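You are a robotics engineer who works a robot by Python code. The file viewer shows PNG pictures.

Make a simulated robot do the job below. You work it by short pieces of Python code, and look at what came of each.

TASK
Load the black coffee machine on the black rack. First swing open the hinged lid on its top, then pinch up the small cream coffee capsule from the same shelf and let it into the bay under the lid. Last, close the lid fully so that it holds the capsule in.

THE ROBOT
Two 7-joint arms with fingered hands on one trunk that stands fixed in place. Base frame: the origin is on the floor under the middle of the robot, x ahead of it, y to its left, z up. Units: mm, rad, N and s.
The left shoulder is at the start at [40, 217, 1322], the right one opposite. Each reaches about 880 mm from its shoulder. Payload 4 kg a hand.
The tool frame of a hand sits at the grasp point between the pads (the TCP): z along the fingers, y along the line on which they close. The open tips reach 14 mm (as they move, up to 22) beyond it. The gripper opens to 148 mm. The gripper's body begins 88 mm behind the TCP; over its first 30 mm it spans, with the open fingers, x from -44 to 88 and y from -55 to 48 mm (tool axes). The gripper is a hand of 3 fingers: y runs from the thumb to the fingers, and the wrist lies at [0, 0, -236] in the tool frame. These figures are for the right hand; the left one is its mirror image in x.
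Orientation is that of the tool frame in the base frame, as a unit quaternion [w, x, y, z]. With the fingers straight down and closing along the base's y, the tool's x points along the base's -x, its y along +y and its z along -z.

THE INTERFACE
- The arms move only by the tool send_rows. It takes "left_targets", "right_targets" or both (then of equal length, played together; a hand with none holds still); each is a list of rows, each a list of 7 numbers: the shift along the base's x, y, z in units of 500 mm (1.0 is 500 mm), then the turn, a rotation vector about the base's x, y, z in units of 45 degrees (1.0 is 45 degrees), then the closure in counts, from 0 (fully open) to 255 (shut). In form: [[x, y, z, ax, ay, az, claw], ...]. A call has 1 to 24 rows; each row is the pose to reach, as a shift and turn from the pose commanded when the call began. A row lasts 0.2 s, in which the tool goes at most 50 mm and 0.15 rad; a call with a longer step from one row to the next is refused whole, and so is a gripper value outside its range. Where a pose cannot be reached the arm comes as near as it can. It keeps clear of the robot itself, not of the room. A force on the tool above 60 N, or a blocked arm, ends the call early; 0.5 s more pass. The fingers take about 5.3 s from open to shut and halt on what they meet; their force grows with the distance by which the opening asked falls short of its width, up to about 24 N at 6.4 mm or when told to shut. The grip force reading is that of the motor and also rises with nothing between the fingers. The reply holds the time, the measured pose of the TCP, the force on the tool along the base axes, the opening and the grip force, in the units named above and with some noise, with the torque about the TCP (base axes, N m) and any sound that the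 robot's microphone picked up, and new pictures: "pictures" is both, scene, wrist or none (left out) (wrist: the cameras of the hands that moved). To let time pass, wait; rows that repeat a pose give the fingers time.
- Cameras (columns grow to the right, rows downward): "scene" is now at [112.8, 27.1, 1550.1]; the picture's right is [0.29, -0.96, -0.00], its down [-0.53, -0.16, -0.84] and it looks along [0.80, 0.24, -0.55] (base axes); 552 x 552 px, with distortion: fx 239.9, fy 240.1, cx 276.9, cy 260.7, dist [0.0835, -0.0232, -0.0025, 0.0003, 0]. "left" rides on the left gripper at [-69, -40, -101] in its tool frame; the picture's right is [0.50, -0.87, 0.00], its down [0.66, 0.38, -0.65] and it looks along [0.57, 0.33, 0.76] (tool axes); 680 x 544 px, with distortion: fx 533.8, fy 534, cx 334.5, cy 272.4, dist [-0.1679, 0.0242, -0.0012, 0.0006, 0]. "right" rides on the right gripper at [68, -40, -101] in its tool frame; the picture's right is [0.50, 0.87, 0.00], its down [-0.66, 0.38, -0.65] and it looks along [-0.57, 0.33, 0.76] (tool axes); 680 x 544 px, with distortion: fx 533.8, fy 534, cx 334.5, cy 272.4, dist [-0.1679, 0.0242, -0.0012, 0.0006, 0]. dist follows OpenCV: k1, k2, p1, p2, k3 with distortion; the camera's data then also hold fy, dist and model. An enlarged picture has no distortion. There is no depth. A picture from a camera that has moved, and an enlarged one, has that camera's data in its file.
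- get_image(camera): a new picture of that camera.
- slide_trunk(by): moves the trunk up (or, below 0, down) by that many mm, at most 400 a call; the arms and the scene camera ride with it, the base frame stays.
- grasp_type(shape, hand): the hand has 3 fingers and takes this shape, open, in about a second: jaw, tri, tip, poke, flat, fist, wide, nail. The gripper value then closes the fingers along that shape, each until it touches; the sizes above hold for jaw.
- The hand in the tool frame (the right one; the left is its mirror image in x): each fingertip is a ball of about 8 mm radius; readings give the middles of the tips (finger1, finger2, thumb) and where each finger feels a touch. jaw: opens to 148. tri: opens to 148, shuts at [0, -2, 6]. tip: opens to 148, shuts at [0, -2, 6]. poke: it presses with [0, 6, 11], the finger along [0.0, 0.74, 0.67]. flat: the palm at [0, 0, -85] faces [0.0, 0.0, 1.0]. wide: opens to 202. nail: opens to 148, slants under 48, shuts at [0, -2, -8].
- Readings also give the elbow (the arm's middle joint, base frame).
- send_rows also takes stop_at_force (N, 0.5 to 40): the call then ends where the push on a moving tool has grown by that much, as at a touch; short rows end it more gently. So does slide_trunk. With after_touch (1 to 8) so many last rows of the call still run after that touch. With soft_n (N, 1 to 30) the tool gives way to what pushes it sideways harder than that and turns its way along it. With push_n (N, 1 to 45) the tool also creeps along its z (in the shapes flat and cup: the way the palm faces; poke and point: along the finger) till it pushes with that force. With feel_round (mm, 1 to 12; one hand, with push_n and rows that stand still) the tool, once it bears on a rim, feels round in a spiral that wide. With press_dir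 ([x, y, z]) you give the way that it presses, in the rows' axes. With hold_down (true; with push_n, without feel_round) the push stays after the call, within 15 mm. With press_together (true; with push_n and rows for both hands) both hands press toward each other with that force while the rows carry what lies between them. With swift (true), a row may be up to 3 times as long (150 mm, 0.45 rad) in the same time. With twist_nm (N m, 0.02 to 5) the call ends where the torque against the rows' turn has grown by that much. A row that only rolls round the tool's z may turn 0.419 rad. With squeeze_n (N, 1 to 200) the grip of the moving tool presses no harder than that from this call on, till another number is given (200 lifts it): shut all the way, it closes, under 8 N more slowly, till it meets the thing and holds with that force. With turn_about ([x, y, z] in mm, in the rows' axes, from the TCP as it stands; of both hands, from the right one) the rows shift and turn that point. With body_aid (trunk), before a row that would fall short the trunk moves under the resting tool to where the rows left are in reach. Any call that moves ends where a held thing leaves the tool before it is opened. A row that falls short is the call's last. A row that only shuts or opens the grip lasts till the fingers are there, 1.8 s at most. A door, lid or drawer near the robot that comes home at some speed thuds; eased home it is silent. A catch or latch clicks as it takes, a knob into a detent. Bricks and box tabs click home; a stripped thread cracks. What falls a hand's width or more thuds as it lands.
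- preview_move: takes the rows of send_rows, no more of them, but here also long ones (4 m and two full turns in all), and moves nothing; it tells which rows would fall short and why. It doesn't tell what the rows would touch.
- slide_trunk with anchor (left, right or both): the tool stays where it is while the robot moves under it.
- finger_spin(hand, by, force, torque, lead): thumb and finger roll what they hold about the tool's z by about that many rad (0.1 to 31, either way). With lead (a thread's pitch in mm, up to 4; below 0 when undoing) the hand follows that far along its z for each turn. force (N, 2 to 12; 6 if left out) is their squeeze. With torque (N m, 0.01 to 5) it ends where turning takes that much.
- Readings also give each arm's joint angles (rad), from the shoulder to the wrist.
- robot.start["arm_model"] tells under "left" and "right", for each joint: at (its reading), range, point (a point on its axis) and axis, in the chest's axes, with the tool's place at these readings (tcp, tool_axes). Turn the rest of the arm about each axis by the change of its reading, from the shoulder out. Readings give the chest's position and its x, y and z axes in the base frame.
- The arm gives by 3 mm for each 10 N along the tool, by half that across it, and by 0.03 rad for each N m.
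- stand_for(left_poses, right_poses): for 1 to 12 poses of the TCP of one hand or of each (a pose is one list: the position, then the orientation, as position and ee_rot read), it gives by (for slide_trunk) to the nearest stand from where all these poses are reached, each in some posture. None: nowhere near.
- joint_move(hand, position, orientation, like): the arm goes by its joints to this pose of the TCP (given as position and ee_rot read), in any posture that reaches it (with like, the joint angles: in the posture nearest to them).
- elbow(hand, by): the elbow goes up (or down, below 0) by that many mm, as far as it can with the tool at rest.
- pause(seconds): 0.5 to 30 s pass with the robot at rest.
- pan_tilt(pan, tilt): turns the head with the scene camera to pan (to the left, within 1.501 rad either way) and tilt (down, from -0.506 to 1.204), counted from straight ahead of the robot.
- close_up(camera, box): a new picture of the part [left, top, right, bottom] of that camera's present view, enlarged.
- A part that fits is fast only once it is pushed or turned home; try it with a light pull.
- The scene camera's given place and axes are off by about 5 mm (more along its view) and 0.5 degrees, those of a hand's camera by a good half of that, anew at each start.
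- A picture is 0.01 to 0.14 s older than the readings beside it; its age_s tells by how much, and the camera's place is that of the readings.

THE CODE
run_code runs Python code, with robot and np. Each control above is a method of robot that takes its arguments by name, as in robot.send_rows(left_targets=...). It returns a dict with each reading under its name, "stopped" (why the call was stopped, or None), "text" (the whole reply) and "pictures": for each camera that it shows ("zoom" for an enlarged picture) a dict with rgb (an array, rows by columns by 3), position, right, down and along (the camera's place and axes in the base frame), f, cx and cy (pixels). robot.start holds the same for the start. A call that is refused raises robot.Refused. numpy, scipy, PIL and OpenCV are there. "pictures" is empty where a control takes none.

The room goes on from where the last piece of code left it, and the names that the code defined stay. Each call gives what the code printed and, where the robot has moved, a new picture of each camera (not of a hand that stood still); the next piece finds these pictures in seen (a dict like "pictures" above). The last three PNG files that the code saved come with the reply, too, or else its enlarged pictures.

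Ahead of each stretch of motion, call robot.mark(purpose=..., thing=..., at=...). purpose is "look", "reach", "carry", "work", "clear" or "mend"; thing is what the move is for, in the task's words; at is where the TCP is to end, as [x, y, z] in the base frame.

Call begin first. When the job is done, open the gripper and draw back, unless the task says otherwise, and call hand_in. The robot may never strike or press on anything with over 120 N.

Request:
begin()

```text
The code runs in /workdir/runs/start0.
clock: 0.0
left_position: [342.2, 296.8, 1580.0]
left_ee_rot: [0.001, 0.001, 1.0, 0.0]
left_ft_force: [0.6, 0.5, 0.8]
left_torque: [0.03, -0.01, 0.03]
left_gripper_width: 147.9
left_gripper_force: 0.1
left_shape: jaw
left_fingertips: [[-71.0, 41.0, 6.5], [70.8, 41.2, 6.0], [0.4, -82.4, 5.2]]
left_joint angles: [2.855, -0.257, 2.152, 1.089, -0.855, 2.857, 2.674]
left_elbow: [156.9, 150.0, 1662.3]
right_position: [314.0, -10.7, 1580.0]
right_ee_rot: [0.001, 0.001, 1.0, 0.0]
right_ft_force: [-1.1, 0.7, -0.4]
right_torque: [-0.02, 0.0, 0.04]
right_gripper_width: 148.0
right_gripper_force: 0.2
right_shape: jaw
right_fingertips: [[70.6, 40.8, 5.7], [-71.5, 41.3, 6.2], [-0.7, -81.6, 6.2]]
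right_joint angles: [2.827, 0.023, -2.011, 0.956, -1.564, 2.791, 1.295]
right_elbow: [163.9, -197.0, 1661.3]
trunk travel left (down, up): [-491.0, 14.0]
chest position: [4.6, 0.8, 1320.8]
chest axes: [[1.0, -0.0002, -0.003], [0.0002, 1.0, -0.0004], [0.003, 0.0004, 1.0]]
head pan, tilt: [0.291, 0.576]
at 0 s; pictures: scene, right, left
```

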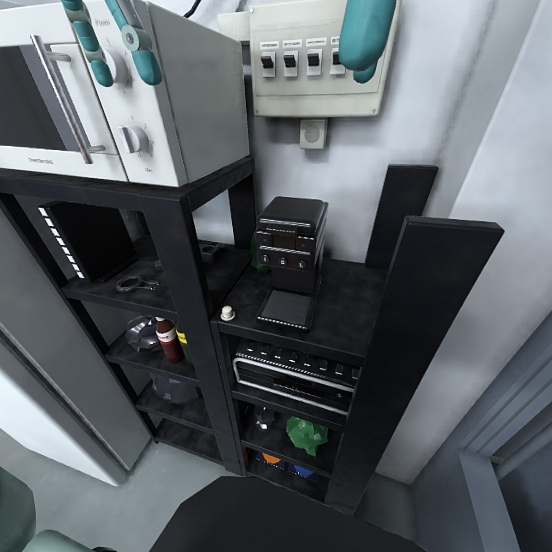

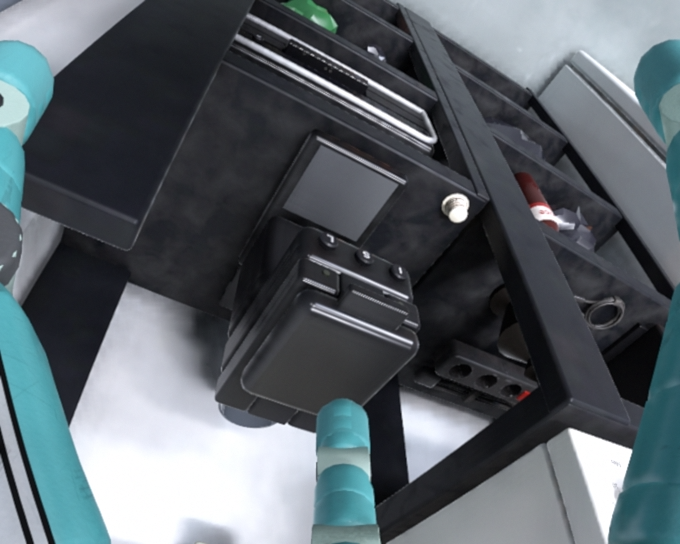

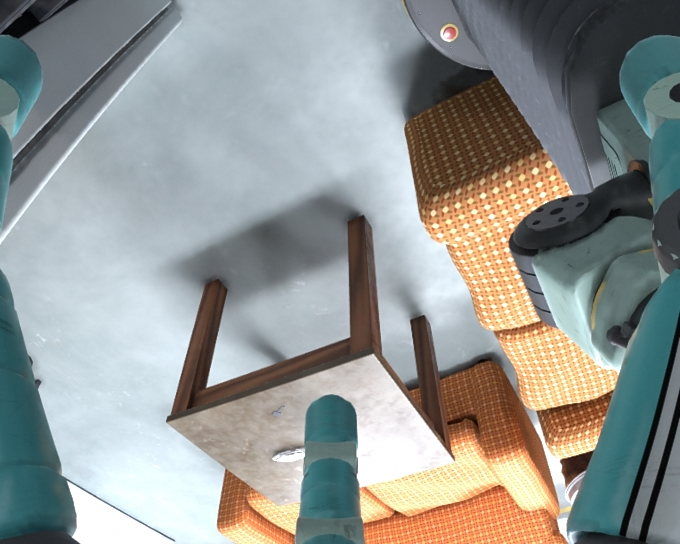

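```python
print(robot.start.keys())
for k,p in robot.start['pictures'].items():
    print(k,{a:b for a,b in p.items() if a!='rgb'})
print(robot.start['arm_model'])
z1=robot.close_up(camera='scene',box=[205,185,355,335])
z2=robot.close_up(camera='right',box=[200,200,440,440])
z3=robot.close_up(camera='right',box=[410,165,500,255])
for z in (z1,z2,z3):
    print({a:b for a,b in z['pictures']['zoom'].items() if a!='rgb'}, z['pictures']['zoom']['rgb'].shape)
```

```text
dict_keys(['stopped', 'text', 'clock', 'left_position', 'left_ee_rot', 'left_ft_force', 'left_torque', 'left_gripper_width', 'left_gripper_force', 'left_shape', 'left_fingertips', 'left_joint angles', 'left_elbow', 'right_position', 'right_ee_rot', 'right_ft_force', 'right_torque', 'right_gripper_width', 'right_gripper_force', 'right_shape', 'right_fingertips', 'right_joint angles', 'right_elbow', 'trunk travel left (down, up)', 'chest position', 'chest axes', 'head pan, tilt', 'pictures', 'arm_model'])
scene {'position': array([ 112.8,   27.1, 1550.1]), 'right': array([ 2.864e-01, -9.581e-01, -4.000e-04]), 'down': array([-0.525 , -0.1566, -0.8366]), 'along': array([ 0.8015,  0.2399, -0.5478]), 'f': 239.9, 'cx': 276.9, 'cy': 260.7, 'fy': 240.1, 'dist': array([ 0.0835, -0.0232, -0.0025,  0.0003,  0.    ]), 'model': 'radial', 'age_s': 0.033}
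right {'position': array([ 245.7,  -50.5, 1683. ]), 'right': array([-4.992e-01,  8.665e-01,  8.000e-04]), 'down': array([0.6564, 0.3774, 0.6533]), 'along': array([ 0.5657,  0.3266, -0.7572]), 'f': 533.8, 'cx': 334.5, 'cy': 272.4, 'fy': 534.0, 'dist': array([-0.1679,  0.0242, -0.0012,  0.0006,  0.    ]), 'model': 'radial', 'age_s': 0.049}
left {'position': array([ 410.1,  256.6, 1680.5]), 'right': array([-0.5008, -0.8655, -0.0037]), 'down': array([-0.657 ,  0.3774,  0.6525]), 'along': array([-0.5634,  0.3292, -0.7578]), 'f': 533.8, 'cx': 334.5, 'cy': 272.4, 'fy': 534.0, 'dist': array([-0.1679,  0.0242, -0.0012,  0.0006,  0.    ]), 'model': 'radial', 'age_s': 0.052}
{'left': {'at': [2.85518, -0.25744, 2.15182, 1.08961, -0.85573, 2.85658, 2.67384], 'range': [[-1.15192, 2.96706], [-0.40143, 2.56563], [-2.56563, 2.56563], [0.03491, 2.51327], [-2.86234, 2.86234], [-2.86234, 2.86234], [-3.00197, 3.00197]], 'point': [[36.1, 145.8, 1.0], [36.1, 216.0, 1.0], [65.7, 188.0, 102.7], [152.4, 147.1, 341.6], [208.8, 182.3, 407.9], [330.7, 295.4, 497.6], [331.1, 295.4, 442.6]], 'axis': [[0.0, -1.0, -0.0004], [-0.9601, -0.0001, 0.2796], [-0.2704, 0.255, -0.9284], [-0.7635, 0.5306, 0.3681], [-0.645, -0.5985, -0.4751], [-0.7769, -0.3905, 0.4939], [-0.0072, -0.0018, 1.0]], 'slides': [False, False, False, False, False, False, False], 'tcp': [332.4, 295.8, 262.0], 'tool_axes': [[-1.0, 0.001, -0.0072], [0.001, 1.0, 0.0018], [0.0072, 0.0018, -1.0]]}, 'right': {'at': [2.82656, 0.02199, -2.00992, 0.95627, -1.56347, 2.79096, 1.29521], 'range': [[-1.15192, 2.96706], [-0.40143, 2.56563], [-2.56563, 2.56563], [0.03491, 2.51327], [-2.86234, 2.86234], [-2.86234, 2.86234], [-3.00197, 3.00197]], 'point': [[36.1, -147.0, 0.9], [36.1, -217.2, 0.8], [69.7, -219.6, 105.1], [160.5, -198.1, 345.0], [206.5, -149.8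, 411.0], [303.3, -12.6, 497.5], [303.6, -12.5, 442.5]], 'axis': [[0.0, -1.0, -0.0004], [0.9517, 0.0001, -0.307], [0.3069, -0.0224, 0.9515], [-0.8586, 0.4249, 0.2869], [0.5125, 0.7265, 0.4578], [0.2388, 0.8338, -0.4978], [0.0057, 0.0012, -1.0]], 'slides': [False, False, False, False, False, False, False], 'tcp': [304.6, -12.3, 261.8], 'tool_axes': [[-1.0, 0.0004, -0.0057], [0.0004, 1.0, 0.0012], [0.0057, 0.0012, -1.0]]}}
{'position': array([ 112.8,   27.1, 1550.1]), 'right': array([ 2.864e-01, -9.581e-01, -4.000e-04]), 'down': array([-0.525 , -0.1566, -0.8366]), 'along': array([ 0.8015,  0.2399, -0.5478]), 'f': 889.7, 'cx': 264.7, 'cy': 277.8, 'age_s': 0.033} (552, 552, 3)
{'position': array([ 245.7,  -50.5, 1683. ]), 'right': array([-4.992e-01,  8.665e-01,  8.000e-04]), 'down': array([0.6564, 0.3774, 0.6533]), 'along': array([ 0.5657,  0.3266, -0.7572]), 'f': 1182.9, 'cx': 373.7, 'cy': 162.4, 'age_s': 0.049} (545, 680, 3)
{'position': array([ 245.7,  -50.5, 1683. ]), 'right': array([-4.992e-01,  8.665e-01,  8.000e-04]), 'down': array([0.6564, 0.3774, 0.6533]), 'along': array([ 0.5657,  0.3266, -0.7572]), 'f': 3151.6, 'cx': -383.4, 'cy': 648.0, 'age_s': 0.049} (545, 680, 3)
at 0 s; pictures: 002_zoom.png, 003_zoom.png, 004_zoom.png
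```

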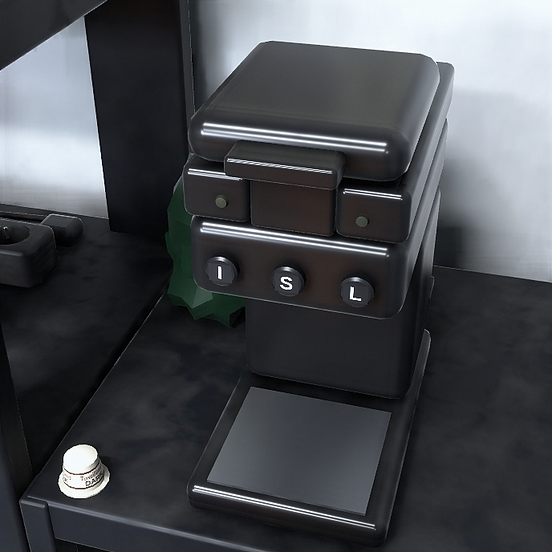

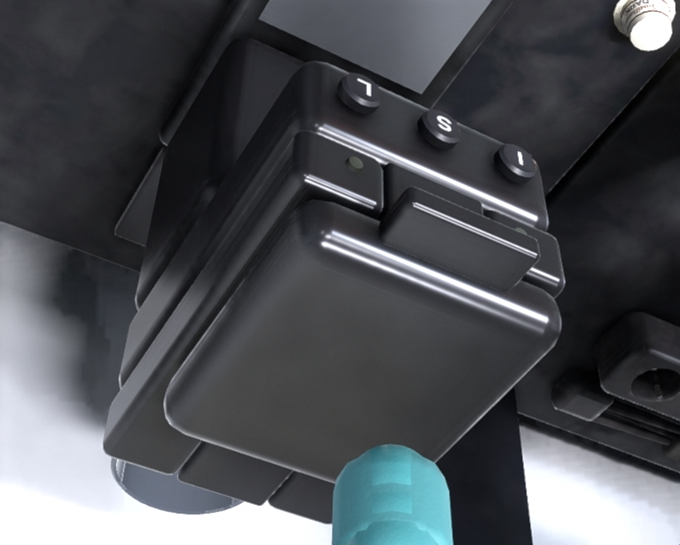

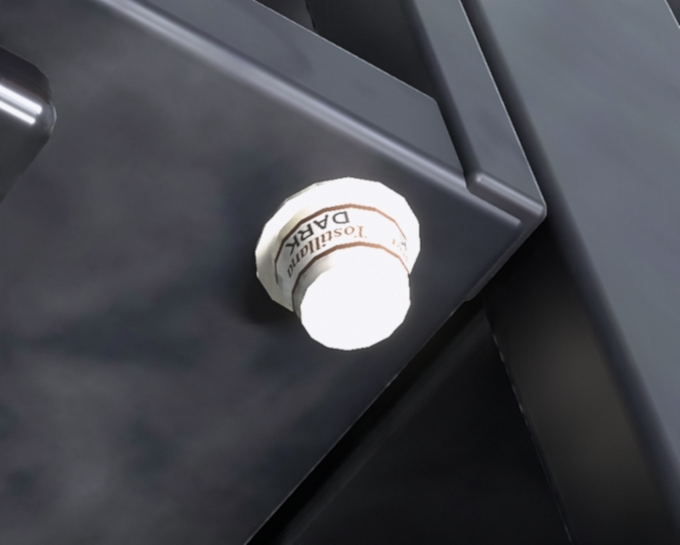

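```python
import cv2
from PIL import Image, ImageDraw
from scipy.spatial.transform import Rotation as Rot
np.set_printoptions(precision=3,suppress=True,linewidth=160)
def ray(p,u,v):
    if 'dist' in p:
        K=np.array([[p['f'],0,p['cx']],[0,p.get('fy',p['f']),p['cy']],[0,0,1]])
        x,y=cv2.undistortPointsIter(np.array([[[u,v]]],float),K,np.array(p['dist']),None,None,(cv2.TERM_CRITERIA_COUNT,50,1e-9))[0,0] if hasattr(cv2,'undistortPointsIter') else cv2.undistortPoints(np.array([[[u,v]]],float),K,np.array(p['dist']))[0,0]
    else:
        x,y=(u-p['cx'])/p['f'],(v-p['cy'])/p['f']
    d=p['along']+x*p['right']+y*p['down']
    return np.array(p['position'],float),d/np.linalg.norm(d)
def proj(p,X):
    X=np.atleast_2d(np.array(X,float))-p['position']
    c=np.stack([X@p['right'],X@p['down'],X@p['along']],1)
    K=np.array([[p['f'],0,p['cx']],[0,p.get('fy',p['f']),p['cy']],[0,0,1]])
    return cv2.projectPoints(c,np.zeros(3),np.zeros(3),K,np.array(p.get('dist',np.zeros(5))))[0][:,0]
def tri(*obs):
    A=np.zeros((3,3));b=np.zeros(3);rs=[ray(*o) for o in obs]
    for o,d in rs:
        M=np.eye(3)-np.outer(d,d);A+=M;b+=M@o
    X=np.linalg.solve(A,b)
    return X,[round(float(np.linalg.norm(np.cross(X-o,d))),1) for o,d in rs]
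def onz(p,u,v,z):
    o,d=ray(p,u,v);return o+d*(z-o[2])/d[2]
def save(p,name,g=0.6):
    im=(255*(p['rgb']/255.)**g).astype(np.uint8);Image.fromarray(im).save(name)
Z1,Z2,Z3=[z['pictures']['zoom'] for z in (z1,z2,z3)]
S0=robot.start['pictures']['scene'];R0=robot.start['pictures']['right']
for n,a,b in [('I',(220,272),(519,159)),('S',(286,283),(443,123)),('L',(355,294),(364,87)),('led',(362,222),(354,162)),('tabFL',(224,163),(541,245)),('tabFR',(335,175),(410,193))]:
    print(n,tri((Z1,*a),(Z2,*b)))
print('cap top',tri((Z1,80,456),(Z3,355,305)))
for n,a,b in [('trayFL',(207,481),(399,183)),('trayFR',(365,517),(321,143)),('trayBR',(391,412),(283,207)),('trayBL',(251,386),(356,242)),('shelfFL',(20,500),(489,200))]:
    print(n,tri((Z1,*a),(R0,*b)))
print('post',tri((S0,405,216),(R0,131,250)),tri((S0,408,222),(R0,138,222)))
print('upper shelf corner',tri((S0,181,196),(R0,571,402)))
a=robot.close_up(camera='scene',box=[250,190,335,275])['pictures']['zoom'];save(a,'a.png');Z4=a
a=robot.close_up(camera='right',box=[310,245,430,365])['pictures']['zoom'];save(a,'b.png');Z5=a
a=robot.close_up(camera='right',box=[205,330,335,440])['pictures']['zoom'];save(a,'c.png');Z6=a
```

```text
I (array([ 512.837,  176.287, 1277.532]), [3.5, 3.5])
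S (array([ 512.944,  136.751, 1276.881]), [2.7, 2.7])
L (array([ 513.301,   97.336, 1276.626]), [2.3, 2.3])
led (array([ 521.629,   97.599, 1317.371]), [2.4, 2.4])
tabFL (array([ 492.94 ,  164.432, 1356.329]), [2.8, 2.8])
tabFR (array([ 495.497,  107.65 , 1355.965]), [2.0, 2.0])
cap top (array([ 504.368,  281.068, 1112.712]), [4.2, 4.2])
trayFL (array([ 501.086,  185.65 , 1119.221]), [3.1, 3.1])
trayFR (array([ 504.148,   79.337, 1114.479]), [1.7, 1.7])
trayBR (array([ 606.724,   80.759, 1114.762]), [1.9, 1.9])
trayBL (array([ 609.205,  189.736, 1112.43 ]), [3.7, 3.7])
shelfFL (array([ 474.423,  314.713, 1090.241]), [4.6, 4.6])
post (array([ 510.494,  -60.827, 1399.255]), [0.1, 0.1]) (array([ 484.243,  -62.314, 1400.264]), [1.1, 1.1])
upper shelf corner (array([ 474.3  ,  319.265, 1411.083]), [6.0, 6.0])
at 0 s; pictures: a.png, b.png, c.png
```

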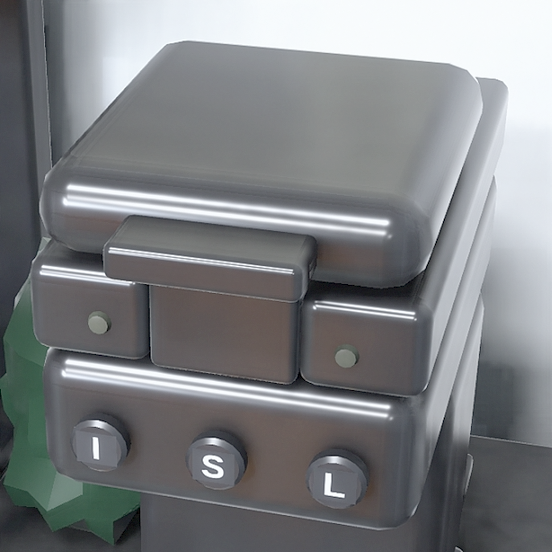

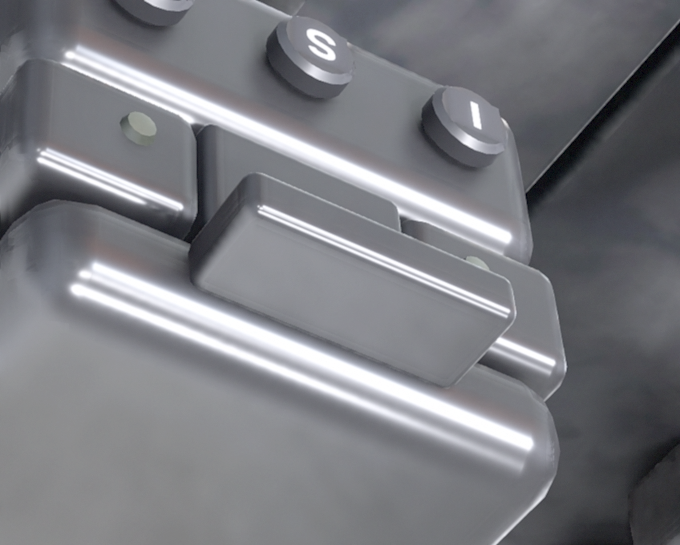

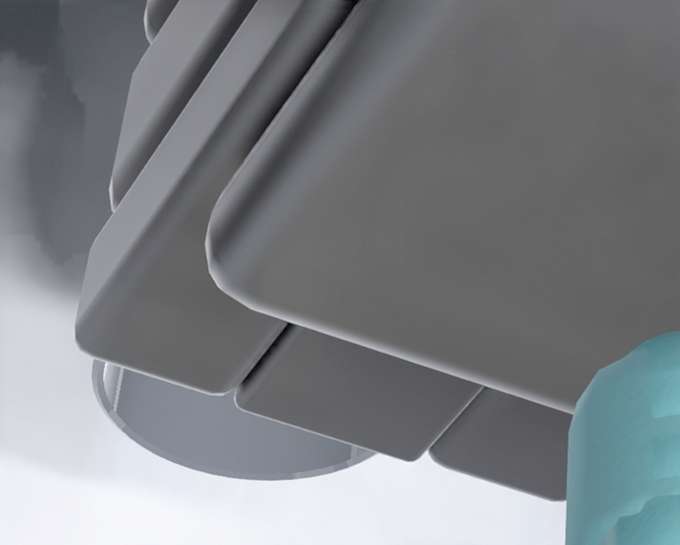

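```python
print('tab hl R',tri((Z4,293,271),(Z5,260,208)),'L',tri((Z4,110,250),(Z5,508,314)))
print('tab back R',tri((Z4,312,236),(Z5,193,282)),'L',tri((Z4,130,216),(Z5,449,386)))
print('tab bottom R',tri((Z4,298,302),(Z5,252,173)))
print('led',tri((Z4,346,358),(Z5,140,125)))
print('lid back R',tri((Z4,460,66),(Z6,245,303)))
print('body back R',tri((Z4,504,82),(Z6,79,345)))
for z in (1335,1340,1345):
    print(z,[onz(Z6,*q,z) for q in [(79,345),(236,395),(422,458),(560,500)]])
for z in (1366,1372):
    print(z,[onz(Z6,*q,z) for q in [(245,305),(570,412)]],[onz(Z4,*q,z) for q in [(178,41),(452,64)]])
print('back post',tri((S0,365,266),(R0,128,283)))
for q in [(128,283),(225,318),(489,200),(224,60),(415,285)]: print(q,onz(R0,*q,1088))
for q in [(252,113),(380,115),(313,133),(313,62),(388,165),(250,157)]:
    o,d=ray(S0,*q);print(q,[o+d*(x-o[0])/d[0] for x in (720,760,800)])
a=robot.close_up(camera='scene',box=[200,0,420,220])['pictures']['zoom'];save(a,'a.png',0.8)
a=robot.close_up(camera='scene',box=[180,270,270,360])['pictures']['zoom'];save(a,'b.png');Z7=a
a=robot.close_up(camera='right',box=[380,160,680,460])['pictures']['zoom'];save(a,'c.png');Z8=a
```

```text
tab hl R (array([ 498.854,  110.729, 1356.249]), [2.8, 2.8]) L (array([ 498.598,  165.224, 1356.071]), [3.8, 3.8])
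tab back R (array([ 521.519,  109.981, 1356.521]), [2.4, 2.4]) L (array([ 520.022,  166.082, 1357.174]), [3.8, 3.8])
tab bottom R (array([ 499.139,  109.208, 1346.839]), [3.1, 3.1])
led (array([ 521.254,   97.733, 1318.14 ]), [2.5, 2.5])
lid back R (array([ 660.776,   88.406, 1363.655]), [3.6, 3.6])
body back R (array([ 736.915,   77.221, 1331.961]), [2.4, 2.4])
1335 [array([ 734.41 ,   78.612, 1335.   ]), array([ 734.526,  117.821, 1335.   ]), array([ 736.101,  167.29 , 1335.   ]), array([ 735.486,  204.863, 1335.   ])]
1340 [array([ 727.388,   76.757, 1340.   ]), array([ 727.502,  115.403, 1340.   ]), array([ 729.055,  164.161, 1340.   ]), array([ 728.449,  201.194, 1340.   ])]
1345 [array([ 720.366,   74.902, 1345.   ]), array([ 720.479,  112.984, 1345.   ]), array([ 722.009,  161.032, 1345.   ]), array([ 721.411,  197.525, 1345.   ])]
1366 [array([ 660.93,   91.6 , 1366.  ]), array([ 660.908,  167.741, 1366.   ])] [array([ 646.167,  185.529, 1366.   ]), array([ 649.771,   86.922, 1366.   ])]
1372 [array([ 653.07,   88.91, 1372.  ]), array([ 653.049,  163.61 , 1372.   ])] [array([ 628.784,  180.366, 1372.   ]), array([ 632.271,   84.973, 1372.   ])]
back post (array([ 895.611,  -64.67 , 1057.26 ]), [6.4, 6.4])
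(128, 283) [ 867.543  -58.537 1088.   ]
(225, 318) [ 861.563  102.085 1088.   ]
(489, 200) [ 476.37   321.566 1088.   ]
(224, 60) [ 479.106  -58.969 1088.   ]
(415, 285) [ 651.443  323.957 1088.   ]
(252, 113) [array([ 720.   ,  267.539, 1522.685]), array([ 760.   ,  283.378, 1520.879]), array([ 800.   ,  299.217, 1519.073])]
(380, 115) [array([ 720.   ,   -4.994, 1520.025]), array([ 760.   ,   -7.108, 1518.044]), array([ 800.   ,   -9.222, 1516.062])]
(313, 133) [array([ 720.   ,  125.327, 1487.874]), array([ 760.   ,  131.797, 1483.775]), array([ 800.   ,  138.268, 1479.675])]
(313, 62) [array([ 720.   ,  136.295, 1603.973]), array([ 760.   ,  143.488, 1607.522]), array([ 800.   ,  150.681, 1611.071])]
(388, 165) [array([ 720.   ,  -42.964, 1429.797]), array([ 760.   ,  -47.579, 1421.872]), array([ 800.   ,  -52.195, 1413.947])]
(250, 157) [array([ 720.   ,  279.127, 1432.069]), array([ 760.   ,  295.73 , 1424.294]), array([ 800.   ,  312.332, 1416.518])]
at 0 s; pictures: a.png, b.png, c.png
```

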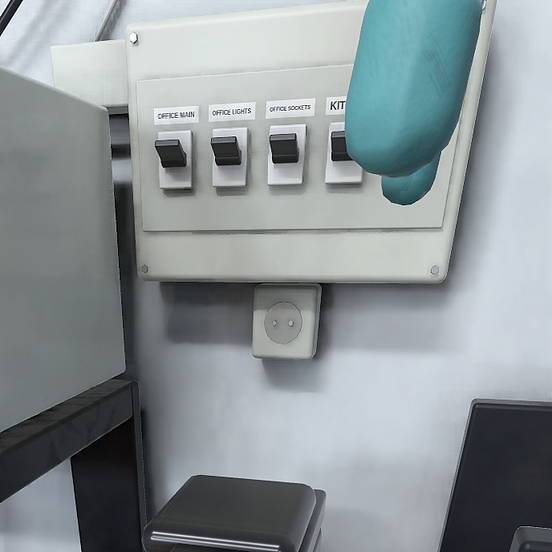

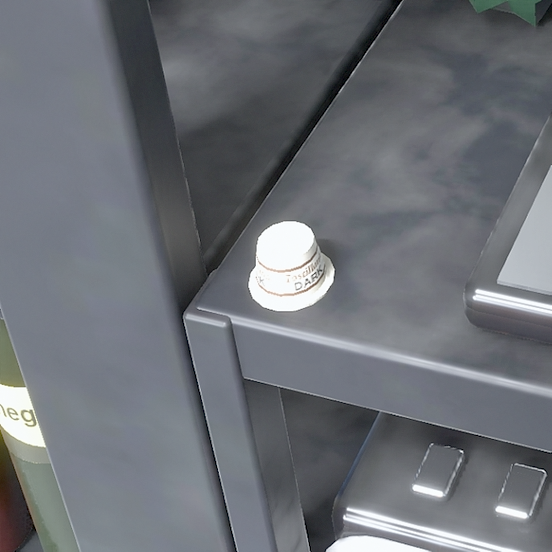

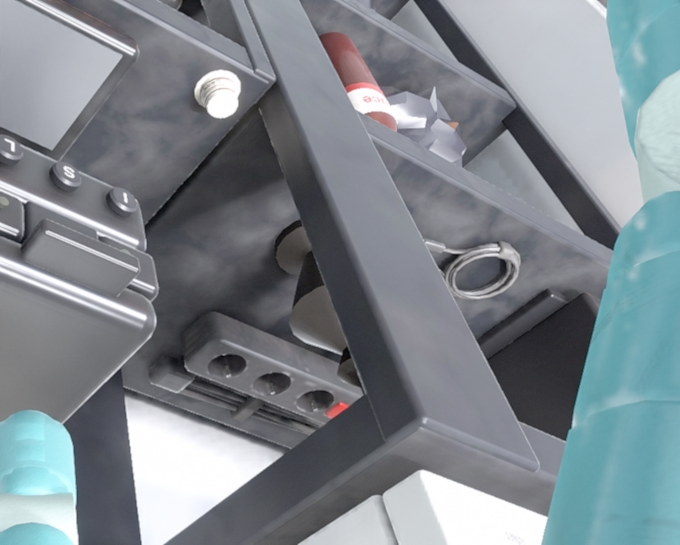

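```python
def Rq(q): return Rot.from_quat([q[1],q[2],q[3],q[0]])
def qR(R):
    q=R.as_quat();return [float(q[3]),float(q[0]),float(q[1]),float(q[2])]
def ori(yaw,pitch,roll):
    # tool z at azimuth yaw, pitch down; roll 0: tool y level to the left; roll>0: tool y up
    a,b,c=np.radians([yaw,pitch,roll])
    z=np.array([np.cos(b)*np.cos(a),np.cos(b)*np.sin(a),-np.sin(b)])
    l=np.array([-np.sin(a),np.cos(a),0]);u=np.cross(z,l)
    y=np.cos(c)*l+np.sin(c)*u
    return Rot.from_matrix(np.stack([np.cross(y,z),y,z],1))
def show(r):
    for k in ['stopped','clock','right_position','right_ee_rot','right_ft_force','right_torque','right_gripper_width','right_gripper_force','right_fingertips','right_joint angles','right_elbow','chest position']:
        print(k,r.get(k))
robot.mark(purpose='reach',thing='hinged lid of the coffee machine',at=[500,135,1330])
r=robot.grasp_type(shape='poke',hand='right')
print(r['text'])
```

```text
clock: 1.6
left_position: [341.9, 297.1, 1579.9]
left_ee_rot: [0.0, 0.001, 1.0, 0.0]
left_ft_force: [-0.5, -0.6, 1.3]
left_torque: [-0.05, -0.01, 0.01]
left_gripper_width: 147.9
left_gripper_force: 0.0
left_shape: jaw
left_fingertips: [[-71.0, 41.0, 6.5], [70.8, 41.2, 6.0], [0.4, -82.4, 5.2]]
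left_joint angles: [2.855, -0.257, 2.154, 1.091, -0.857, 2.857, 2.674]
left_elbow: [156.9, 150.0, 1662.3]
right_position: [313.9, -10.4, 1580.3]
right_ee_rot: [0.0, 0.001, 1.0, 0.0]
right_ft_force: [-0.1, 0.0, 0.1]
right_torque: [0.04, 0.01, 0.02]
right_gripper_width: 0.0
right_gripper_force: 0.0
right_shape: poke
right_fingertips: [[14.2, 8.8, -31.4], [-16.3, 8.7, -30.5], [-0.3, 2.2, 6.3]]
right_joint angles: [2.827, 0.019, -2.014, 0.953, -1.566, 2.796, 1.286]
right_elbow: [163.9, -197.0, 1661.3]
trunk travel left (down, up): [-491.0, 14.0]
chest position: [4.6, 0.8, 1320.8]
chest axes: [[1.0, 0.0, -0.003], [0.0, 1.0, -0.0005], [0.003, 0.0005, 1.0]]
head pan, tilt: [0.291, 0.576]
at 2 s; pictures: scene, right
```

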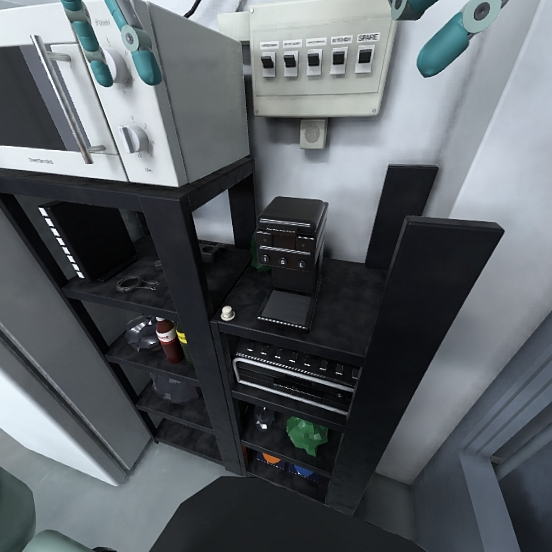

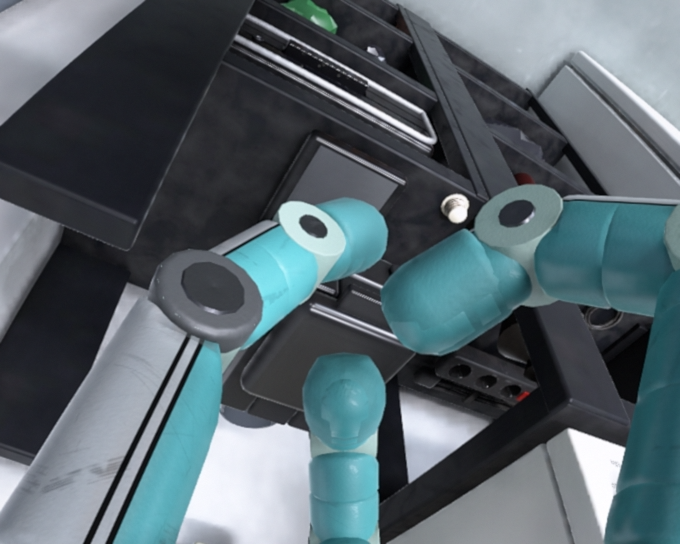

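```python
P=seen['right'];Rc=Rq(r['right_ee_rot']);pc=np.array(r['right_position'])
def in_finger(P,r,u,v,az,off):
    Rc=Rq(r['right_ee_rot']);pc=np.array(r['right_position'])
    o,d=ray(P,u,v);o=Rc.inv().apply(o-pc);d=Rc.inv().apply(d)
    n=np.array([-np.sin(np.radians(az)),np.cos(np.radians(az)),0]);s=np.sign(o@n)
    X=o+d*((s*off-o@n)/(d@n));return X-s*off*n
print('f1 distal',in_finger(P,r,516,212,30,9),'mid',in_finger(P,r,715,240,30,10))
print('th distal',in_finger(P,r,311,227,-90,9),'mid',in_finger(P,r,215,283,-90,11))
last=r
def rows_for(poses,claw,p0=None,R0_=None):
    out=[]
    for i,(p,R) in enumerate(poses):
        c=claw[i] if hasattr(claw,'__len__') else claw
        out.append([*((np.array(p)-p0)/500),*((R*R0_.inv()).as_rotvec()/(np.pi/4)),float(c)])
    return [[float(x) for x in q] for q in out]
cp=np.array([314.0,-10.6,1580.0]);cR=Rq([0,0,1,0])
for o in [(10,20,0),(10,30,20),(15,35,35),(20,45,70)]:
    R=ori(*o);print(o,'f',R.apply([0,.74,.67]),'angle',np.degrees((R*cR.inv()).magnitude()))
    ps=[([470,125,1330],R),([506,135,1330],R),([550,138,1445],R),([690,138,1490],R)]
    print(robot.preview_move(right_targets=rows_for(ps,0,cp,cR))['text'])
```

```text
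f1 distal [ 35.386  20.43  -28.212] mid [ 55.007  31.758 -51.761]
th distal [  0.    -11.184 -12.34 ] mid [  0.    -28.286 -41.384]
(10, 20, 0) f [ 0.492  0.838 -0.229] angle 70.62035666381085
right hand would fall short: row 1 (row 1: joint 5, 7 at its end (1 is at the shoulder); short by 5.0 mm and 0.017 rad; another posture of the arm reaches the last pose; with body_aid the robot looks for a place from which the rows are in reach)
right fingertips at the last pose, as now bent (base frame): [[653.0, 140.0, 1487.0], [663.0, 142.0, 1516.0], [693.0, 140.0, 1489.0]]
(10, 30, 20) f [ 0.575  0.808 -0.116] angle 60.75101305058634
right hand would fall short: row 1 (row 1: joint 5, 7 at its end (1 is at the shoulder); short by 6.0 mm and 0.017 rad; another posture of the arm reaches the last pose; with body_aid the robot looks for a place from which the rows are in reach)
right fingertips at the last pose, as now bent (base frame): [[654.0, 145.0, 1497.0], [670.0, 137.0, 1522.0], [693.0, 140.0, 1488.0]]
(15, 35, 35) f [ 0.608  0.791 -0.037] angle 58.25583635886052
right hand would fall short: row 1, 2 (row 1: joint 5, 7 at its end (1 is at the shoulder); short by 13.0 mm and 0.052 rad; another posture of the arm reaches the last pose; with body_aid the robot looks for a place from which the rows are in reach)
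right fingertips at the last pose, as now bent (base frame): [[656.0, 145.0, 1503.0], [674.0, 131.0, 1523.0], [693.0, 140.0, 1488.0]]
(20, 45, 70) f [0.821 0.568 0.018] angle 66.28378271594687
right hand would fall short: row 1, 2, 3, 4 (row 1: joint 5, 7 at its end (1 is at the shoulder); short by 52.0 mm and 0.192 rad; no clear posture reaches the last pose from here; it does with the tool turned by [0.279, -0.419, 0.122] rad about the base axes; with body_aid the robot looks for a place from which the rows are in reach)
right fingertips at the last pose, as now bent (base frame): [[664.0, 146.0, 1515.0], [681.0, 122.0, 1522.0], [693.0, 139.0, 1488.0]]
at 2 s; pictures: scene
```

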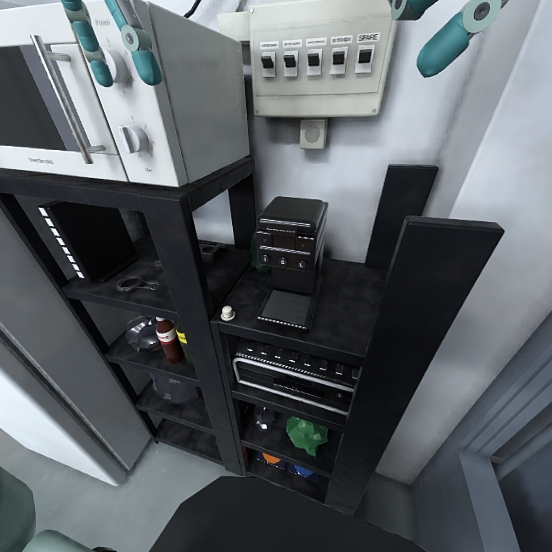

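```python
from scipy.optimize import least_squares
AM=robot.start['arm_model']
CH=np.array(robot.start['chest position']);CA=np.array(robot.start['chest axes']).T
def rod(a,t):
    K=np.array([[0,-a[2],a[1]],[a[2],0,-a[0]],[-a[1],a[0],0]]);return np.eye(3)+np.sin(t)*K+(1-np.cos(t))*K@K
def fk(q,side='right',dz=0):
    m=AM[side];R=np.eye(3);t=np.zeros(3);pts=[]
    for i in range(7):
        a=np.array(m['axis'][i]);a=a/np.linalg.norm(a);p=np.array(m['point'][i])
        pts.append(R@p+t)
        Ri=rod(a,q[i]-m['at'][i]);t=R@(p-Ri@p)+t;R=R@Ri
    c=CH+[0,0,dz]
    return c+CA@(R@np.array(m['tcp'])+t),CA@R@np.array(m['tool_axes']).T,[c+CA@p for p in pts]
def ik(p,R,q0,side='right',dz=0,ez=None,w=0.3):
    rg=np.array(AM[side]['range']);M=R.as_matrix()
    def f(q):
        a,B,pts=fk(q,side,dz)
        e=[*(a-p),*(200*Rot.from_matrix(B@M.T).as_rotvec()),*(w*(q-q0))]
        if ez is not None:e.append(0.05*(pts[3][2]-ez))
        return e
    s=least_squares(f,np.clip(q0,rg[:,0]+1e-3,rg[:,1]-1e-3),bounds=(rg[:,0],rg[:,1]),max_nfev=60)
    return s.x,np.linalg.norm(s.fun[:6]),fk(s.x,side,dz)[2][3]
q0=np.array(r['right_joint angles']);print(fk(q0)[:2])
from scipy.spatial.transform import Slerp
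def follow(q,keys,n=6,side='right'):
    p,M,_=fk(q,side);R=Rot.from_matrix(M)
    for name,p1,R1 in keys:
        sl=Slerp([0,1],Rot.concatenate([R,R1]));me=0
        for t in np.linspace(0,1,n+1)[1:]:
            q,e,el=ik(p+(np.array(p1)-p)*t,sl(t),q,side);me=max(me,e)
        print('  ',name,q,round(me,1),el.round());p=np.array(p1,float);R=R1
    return q
for o in [(10,20,0),(20,20,0),(20,30,20),(25,15,-20)]:
    R=ori(*o);print(o)
    follow(q0,[('pre',[470,125,1330],R),('tab',[506,135,1330],R),('mid',[550,138,1445],R),('open',[690,138,1490],R),('pre cap',[470,240,1300],ori(50,72,50)),('cap',[504,281,1110],ori(50,72,50)),('up',[470,240,1400],ori(50,72,50)),('bay',[570,138,1360],ori(50,72,50)),('close',[720,138,1500],ori(30,25,-45))])
    ps=[([470,125,1330],R),([506,135,1330],R),([550,138,1445],R),([690,138,1490],R)]
    print(robot.preview_move(right_targets=rows_for(ps,0,cp,cR))['text'])
```

```text
(array([ 310.232,  -11.109, 1581.664]), array([[-1.   , -0.001,  0.002],
       [-0.001,  1.   , -0.001],
       [-0.002, -0.001, -1.   ]]))
(10, 20, 0)
   pre [ 2.198 -0.092 -1.738  2.082 -2.862  1.989  3.002] 5.2 [ 336. -153. 1530.]
   tab [ 2.168 -0.087 -1.786  1.976 -2.862  1.87   3.002] 4.8 [ 343. -155. 1519.]
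   mid [ 2.243 -0.02  -1.641  1.693 -2.665  1.709  2.72 ] 0.0 [ 327. -179. 1547.]
   open [ 2.1   -0.12  -1.583  1.038 -2.538  1.358  2.358] 0.0 [ 351. -143. 1503.]
   pre cap [ 1.956 -0.31  -1.396  1.038 -2.02   1.847  2.385] 0.0 [ 353.  -77. 1454.]
   cap [ 1.598 -0.401 -1.571  0.949 -2.14   1.524  2.496] 4.7 [ 365.  -46. 1330.]
   up [ 2.24  -0.401 -1.57   0.66  -1.669  1.908  2.101] 1.9 [ 295.  -46. 1523.]
   bay [ 2.096 -0.197 -1.649  0.701 -1.702  1.853  1.924] 0.0 [ 347. -116. 1496.]
   close [ 2.085 -0.077 -1.577  0.776 -1.911  0.997  1.025] 0.0 [ 356. -158. 1500.]
right hand would fall short: row 1 (row 1: joint 5, 7 at its end (1 is at the shoulder); short by 5.0 mm and 0.017 rad; another posture of the arm reaches the last pose; with body_aid the robot looks for a place from which the rows are in reach)
right fingertips at the last pose, as now bent (base frame): [[653.0, 140.0, 1487.0], [663.0, 142.0, 1516.0], [693.0, 140.0, 1489.0]]
(20, 20, 0)
   pre [ 2.171  0.022 -1.734  2.165 -2.862  1.785  3.002] 7.4 [ 345. -195. 1524.]
   tab [ 2.143  0.024 -1.781  2.056 -2.862  1.665  3.002] 7.0 [ 351. -196. 1515.]
   mid [ 2.221  0.082 -1.636  1.772 -2.608  1.49   2.728] 0.0 [ 333. -217. 1542.]
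   open [ 2.09  -0.022 -1.58   1.123 -2.398  1.166  2.313] 0.0 [ 357. -178. 1502.]
   pre cap [ 2.004 -0.304 -1.48   1.038 -1.891  1.765  2.412] 0.0 [ 348.  -79. 1467.]
   cap [ 1.598 -0.401 -1.571  0.949 -2.14   1.524  2.496] 4.7 [ 365.  -46. 1330.]
   up [ 2.24  -0.401 -1.57   0.66  -1.669  1.908  2.101] 1.9 [ 295.  -46. 1523.]
   bay [ 2.096 -0.197 -1.649  0.701 -1.702  1.853  1.924] 0.0 [ 347. -116. 1496.]
   close [ 2.085 -0.077 -1.577  0.776 -1.911  0.997  1.025] 0.0 [ 356. -158. 1500.]
right hand would fall short: row 1, 2 (row 1: joint 5, 7 at its end (1 is at the shoulder); short by 8.0 mm and 0.035 rad; another posture of the arm reaches the last pose; with body_aid the robot looks for a place from which the rows are in reach)
right fingertips at the last pose, as now bent (base frame): [[653.0, 134.0, 1487.0], [663.0, 137.0, 1516.0], [693.0, 141.0, 1489.0]]
(20, 30, 20)
   pre [ 1.975  0.052 -1.492  2.09  -2.851  1.965  3.002] 0.0 [ 376. -206. 1468.]
   tab [ 1.929  0.052 -1.496  1.969 -2.85   1.873  2.941] 0.0 [ 383. -206. 1452.]
   mid [ 2.047  0.043 -1.346  1.625 -2.631  1.771  2.656] 0.0 [ 363. -203. 1496.]
   open [ 2.004 -0.133 -1.262  0.864 -2.483  1.446  2.223] 0.0 [ 362. -140. 1480.]
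   pre cap [ 1.897 -0.323 -1.294  1.038 -2.183  1.951  2.339] 0.0 [ 357.  -73. 1437.]
   cap [ 1.598 -0.401 -1.571  0.949 -2.14   1.524  2.496] 4.7 [ 365.  -46. 1330.]
   up [ 2.24  -0.401 -1.57   0.66  -1.669  1.908  2.101] 1.9 [ 295.  -46. 1523.]
   bay [ 2.096 -0.197 -1.649  0.701 -1.702  1.853  1.924] 0.0 [ 347. -116. 1496.]
   close [ 2.085 -0.077 -1.577  0.776 -1.911  0.997  1.025] 0.0 [ 356. -158. 1500.]
every row is in reach
right fingertips at the last pose, as now bent (base frame): [[653.0, 139.0, 1497.0], [671.0, 134.0, 1522.0], [693.0, 141.0, 1488.0]]
(25, 15, -20)
   pre [ 2.368 -0.013 -1.957  2.224 -2.862  1.515  3.002] 11.5 [ 304. -184. 1575.]
   tab [ 2.335 -0.015 -2.009  2.108 -2.862  1.398  3.002] 11.3 [ 313. -184. 1565.]
   mid [ 2.422  0.084 -1.927  1.858 -2.581  1.125  2.778] 3.9 [ 290. -219. 1590.]
   open [ 2.252  0.011 -1.936  1.233 -2.218  0.771  2.325] 0.0 [ 331. -192. 1543.]
   pre cap [ 2.155 -0.309 -1.737  1.038 -1.502  1.536  2.44 ] 0.0 [ 326.  -77. 1504.]
   cap [ 1.598 -0.401 -1.571  0.949 -2.139  1.524  2.496] 4.7 [ 365.  -46. 1330.]
   up [ 2.24  -0.401 -1.57   0.66  -1.669  1.908  2.101] 1.9 [ 295.  -46. 1523.]
   bay [ 2.096 -0.197 -1.649  0.701 -1.702  1.853  1.924] 0.0 [ 347. -116. 1496.]
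   close [ 2.085 -0.077 -1.577  0.776 -1.911  0.997  1.025] 0.0 [ 356. -158. 1500.]
right hand would fall short: row 1, 2 (row 1: joint 5, 7 at its end (1 is at the shoulder); short by 12.0 mm and 0.052 rad; another posture of the arm reaches the last pose; with body_aid the robot looks for a place from which the rows are in reach)
right fingertips at the last pose, as now bent (base frame): [[656.0, 125.0, 1482.0], [658.0, 138.0, 1510.0], [693.0, 141.0, 1488.0]]
at 2 s; pictures: scene
```

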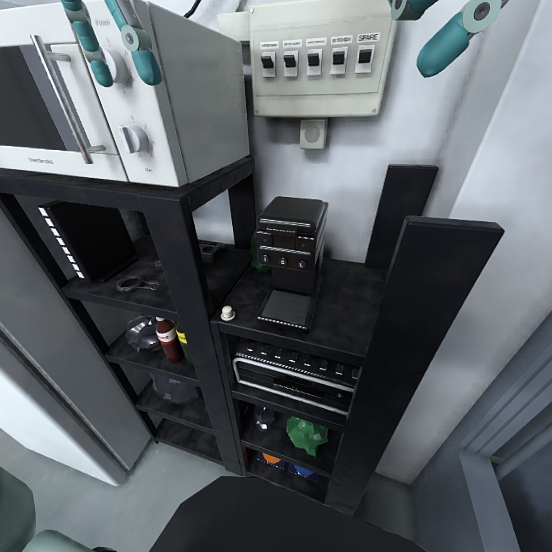

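```python
from scipy.interpolate import PchipInterpolator
CP={'right':cp.copy(),'left':np.array([342.0,297.0,1580.0])};CR={'right':cR,'left':cR}
def path(keys,side='right',vmax=40,wmax=0.12,n=None):
    ps=[CP[side]]+[np.array(k[0],float) for k in keys];Rs=[CR[side]]+[k[1] for k in keys]
    s=[0]
    for i in range(1,len(ps)):
        s.append(s[-1]+max(np.linalg.norm(ps[i]-ps[i-1])/vmax,(Rs[i]*Rs[i-1].inv()).magnitude()/wmax,1e-3))
    f=PchipInterpolator(s,np.array(ps));sl=Slerp(s,Rot.concatenate(Rs))
    if n is None:n=min(24,int(np.ceil(s[-1]))+2)
    w=np.minimum(np.minimum(np.arange(1,n+1),np.arange(n,0,-1))/3,1);u=np.minimum(np.cumsum(w)/w.sum()*s[-1],s[-1])
    return [(f(t),sl(t)) for t in u]
def go(poses,claw=0,side='right',preview=False,**kw):
    global last
    rows=rows_for(poses,claw,CP[side],CR[side])
    if preview:
        t=robot.preview_move(**{side+'_targets':rows})['text'];print(t);return t
    r=robot.send_rows(**{side+'_targets':rows},**kw);last=r
    pm=np.array(r[side+'_position'])
    if r['stopped'] or 'soft_n' in kw or 'push_n' in kw or np.linalg.norm(pm-poses[-1][0])>4:
        CP[side]=pm;CR[side]=Rq(r[side+'_ee_rot']);print('(resynced)')
    else:
        CP[side]=np.array(poses[-1][0],float);CR[side]=poses[-1][1]
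    other='left' if side=='right' else 'right'
    print('\n'.join(l for l in r['text'].split('\n') if not l.startswith((other+'_','chest axes','head','trunk'))))
    return r
RL=ori(16,28,20)
print('f',RL.apply([0,.7,.7]),[RL.apply(np.array(k)-[0,2,6]) for k in [(-35,20,-28),(-55,32,-52),(-16,9,-31),(35,20,-28),(0,-11,-12)]])
ps=path([([455,122,1328],RL)])
t=go(ps,preview=True)
if t.startswith('every'):
    robot.mark(purpose='reach',thing='hinged lid of the coffee machine',at=[455,122,1328])
    r=go(ps)
```

```text
f [ 0.521  0.834 -0.117] [array([-12.599,   1.53 ,  50.437]), array([-23.858,   2.916,  81.922]), array([-23.843,  -5.687,  32.76 ]), array([-48.883,  16.032,  -7.642]), array([-13.917, -16.699,   4.525])]
right hand would fall short: row 12 (row 12: joint 5, 7 at its end (1 is at the shoulder); short by 11.0 mm and 0.035 rad; another posture of the arm reaches the last pose; with body_aid the robot looks for a place from which the rows are in reach)
right fingertips at the last pose, as now bent (base frame): [[418.0, 125.0, 1333.0], [434.0, 119.0, 1359.0], [458.0, 124.0, 1326.0]]
at 2 s; pictures: scene
```

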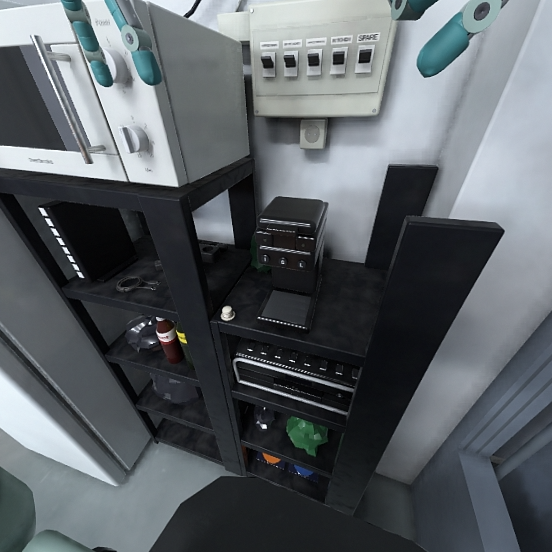

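```python
for o in [(15,30,0),(15,32,10),(20,32,15),(15,35,15),(10,30,5),(20,35,20)]:
    R=ori(*o);print(o,R.apply([0,.7,.7]),R.apply(np.array([-35,18,-34])))
    ps=path([([465,120,1332],R)])
    go(ps+[([506,135,1330],R),([550,138,1445],R),([700,138,1490],R)],preview=True)
    follow(q0,[('pre',[465,120,1332],R),('tab',[506,135,1330],R)])
```

```text
(15, 30, 0) [ 0.404  0.833 -0.35 ] [-16.197  14.295  47.311]
every row is in reach
right fingertips at the last pose, as now bent (base frame): [[663.0, 137.0, 1493.0], [678.0, 141.0, 1520.0], [703.0, 140.0, 1488.0]]
   pre [ 2.237  0.004 -1.709  2.078 -2.596  1.723  3.002] 0.0 [ 330. -188. 1544.]
   tab [ 2.181 -0.008 -1.738  1.934 -2.604  1.638  2.932] 0.0 [ 343. -184. 1527.]
(15, 32, 10) [ 0.457  0.836 -0.268] [-11.623   8.945  49.899]
every row is in reach
right fingertips at the last pose, as now bent (base frame): [[663.0, 139.0, 1496.0], [680.0, 138.0, 1522.0], [703.0, 140.0, 1488.0]]
   pre [ 2.123  0.019 -1.592  2.056 -2.673  1.877  3.002] 0.0 [ 352. -193. 1513.]
   tab [ 2.069  0.007 -1.614  1.911 -2.682  1.787  2.932] 0.0 [ 362. -189. 1495.]
(20, 32, 15) [ 0.417  0.871 -0.217] [-10.788   4.936  50.638]
every row is in reach
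right fingertips at the last pose, as now bent (base frame): [[663.0, 138.0, 1497.0], [681.0, 135.0, 1522.0], [703.0, 141.0, 1488.0]]
   pre [ 2.056  0.068 -1.538  2.09  -2.713  1.858  3.002] 0.0 [ 364. -211. 1494.]
   tab [ 2.004  0.055 -1.556  1.945 -2.717  1.763  2.931] 0.0 [ 373. -207. 1476.]
(15, 35, 15) [ 0.479  0.828 -0.253] [-7.746  6.546 51.011]
every row is in reach
right fingertips at the last pose, as now bent (base frame): [[664.0, 141.0, 1498.0], [682.0, 137.0, 1523.0], [703.0, 140.0, 1488.0]]
   pre [ 2.083  0.024 -1.535  2.02  -2.652  1.916  3.002] 0.0 [ 359. -195. 1502.]
   tab [ 2.033  0.009 -1.557  1.874 -2.66   1.827  2.93 ] 0.0 [ 368. -189. 1485.]
(10, 30, 5) [ 0.506  0.797 -0.297] [-13.641  12.705  48.554]
every row is in reach
right fingertips at the last pose, as now bent (base frame): [[663.0, 141.0, 1494.0], [679.0, 141.0, 1521.0], [703.0, 140.0, 1488.0]]
   pre [ 2.177 -0.038 -1.646  2.035 -2.679  1.923  3.002] 0.0 [ 341. -173. 1527.]
   tab [ 2.121 -0.048 -1.672  1.892 -2.692  1.833  2.935] 0.0 [ 352. -169. 1509.]
(20, 35, 20) [ 0.443  0.861 -0.205] [-6.817  2.78  51.486]
every row is in reach
right fingertips at the last pose, as now bent (base frame): [[664.0, 139.0, 1499.0], [683.0, 135.0, 1523.0], [703.0, 141.0, 1488.0]]
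   pre [ 2.02   0.068 -1.482  2.053 -2.685  1.898  3.002] 0.0 [ 370. -211. 1483.]
   tab [ 1.97   0.052 -1.499  1.906 -2.69   1.805  2.929] 0.0 [ 377. -205. 1466.]
at 2 s; pictures: scene
```

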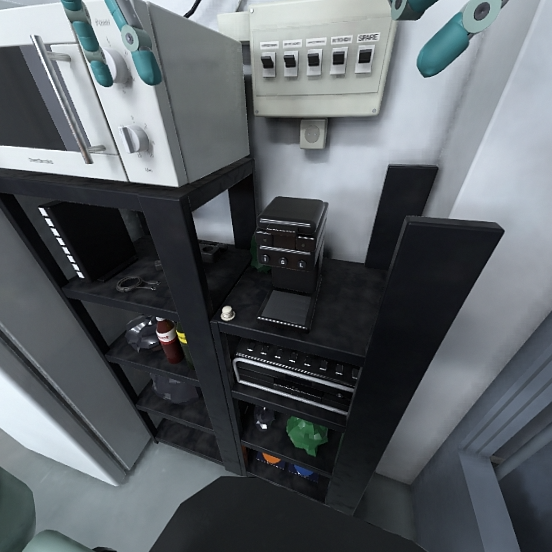

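```python
RL=ori(12,32,10)
ps=path([([465,120,1332],RL)])
t=go(ps,preview=True)
if t.startswith('every'):
    robot.mark(purpose='reach',thing='hinged lid of the coffee machine',at=[465,120,1332])
    r=go(ps)
    a=robot.close_up(camera='scene',box=[245,185,355,295])['pictures']['zoom'];save(a,'a.png');Y1=a
    a=robot.get_image(camera='right')['pictures']['right'];save(a,'b.png');R1=a;r1=r
```

```text
every row is in reach
right fingertips at the last pose, as now bent (base frame): [[428.0, 123.0, 1338.0], [445.0, 121.0, 1364.0], [468.0, 122.0, 1330.0]]
clock: 5.3
right_position: [462.2, 119.4, 1331.3]
right_ee_rot: [0.476, -0.014, 0.874, 0.093]
right_ft_force: [1.1, 0.3, -0.3]
right_torque: [0.02, 0.02, -0.03]
right_gripper_width: 0.0
right_gripper_force: 0.2
right_shape: poke
right_fingertips: [[16.4, 9.3, -31.9], [-16.3, 9.1, -32.0], [0.1, 0.1, 5.9]]
right_joint angles: [2.138, -0.01, -1.585, 2.051, -2.686, 1.955, 3.014]
right_elbow: [347.3, -181.5, 1517.1]
right joints allow a turn about the tool's z of: [0.175, -4.712]
chest position: [4.4, 1.5, 1321.5]
at 5 s; pictures: scene, right, a.png, b.png
```

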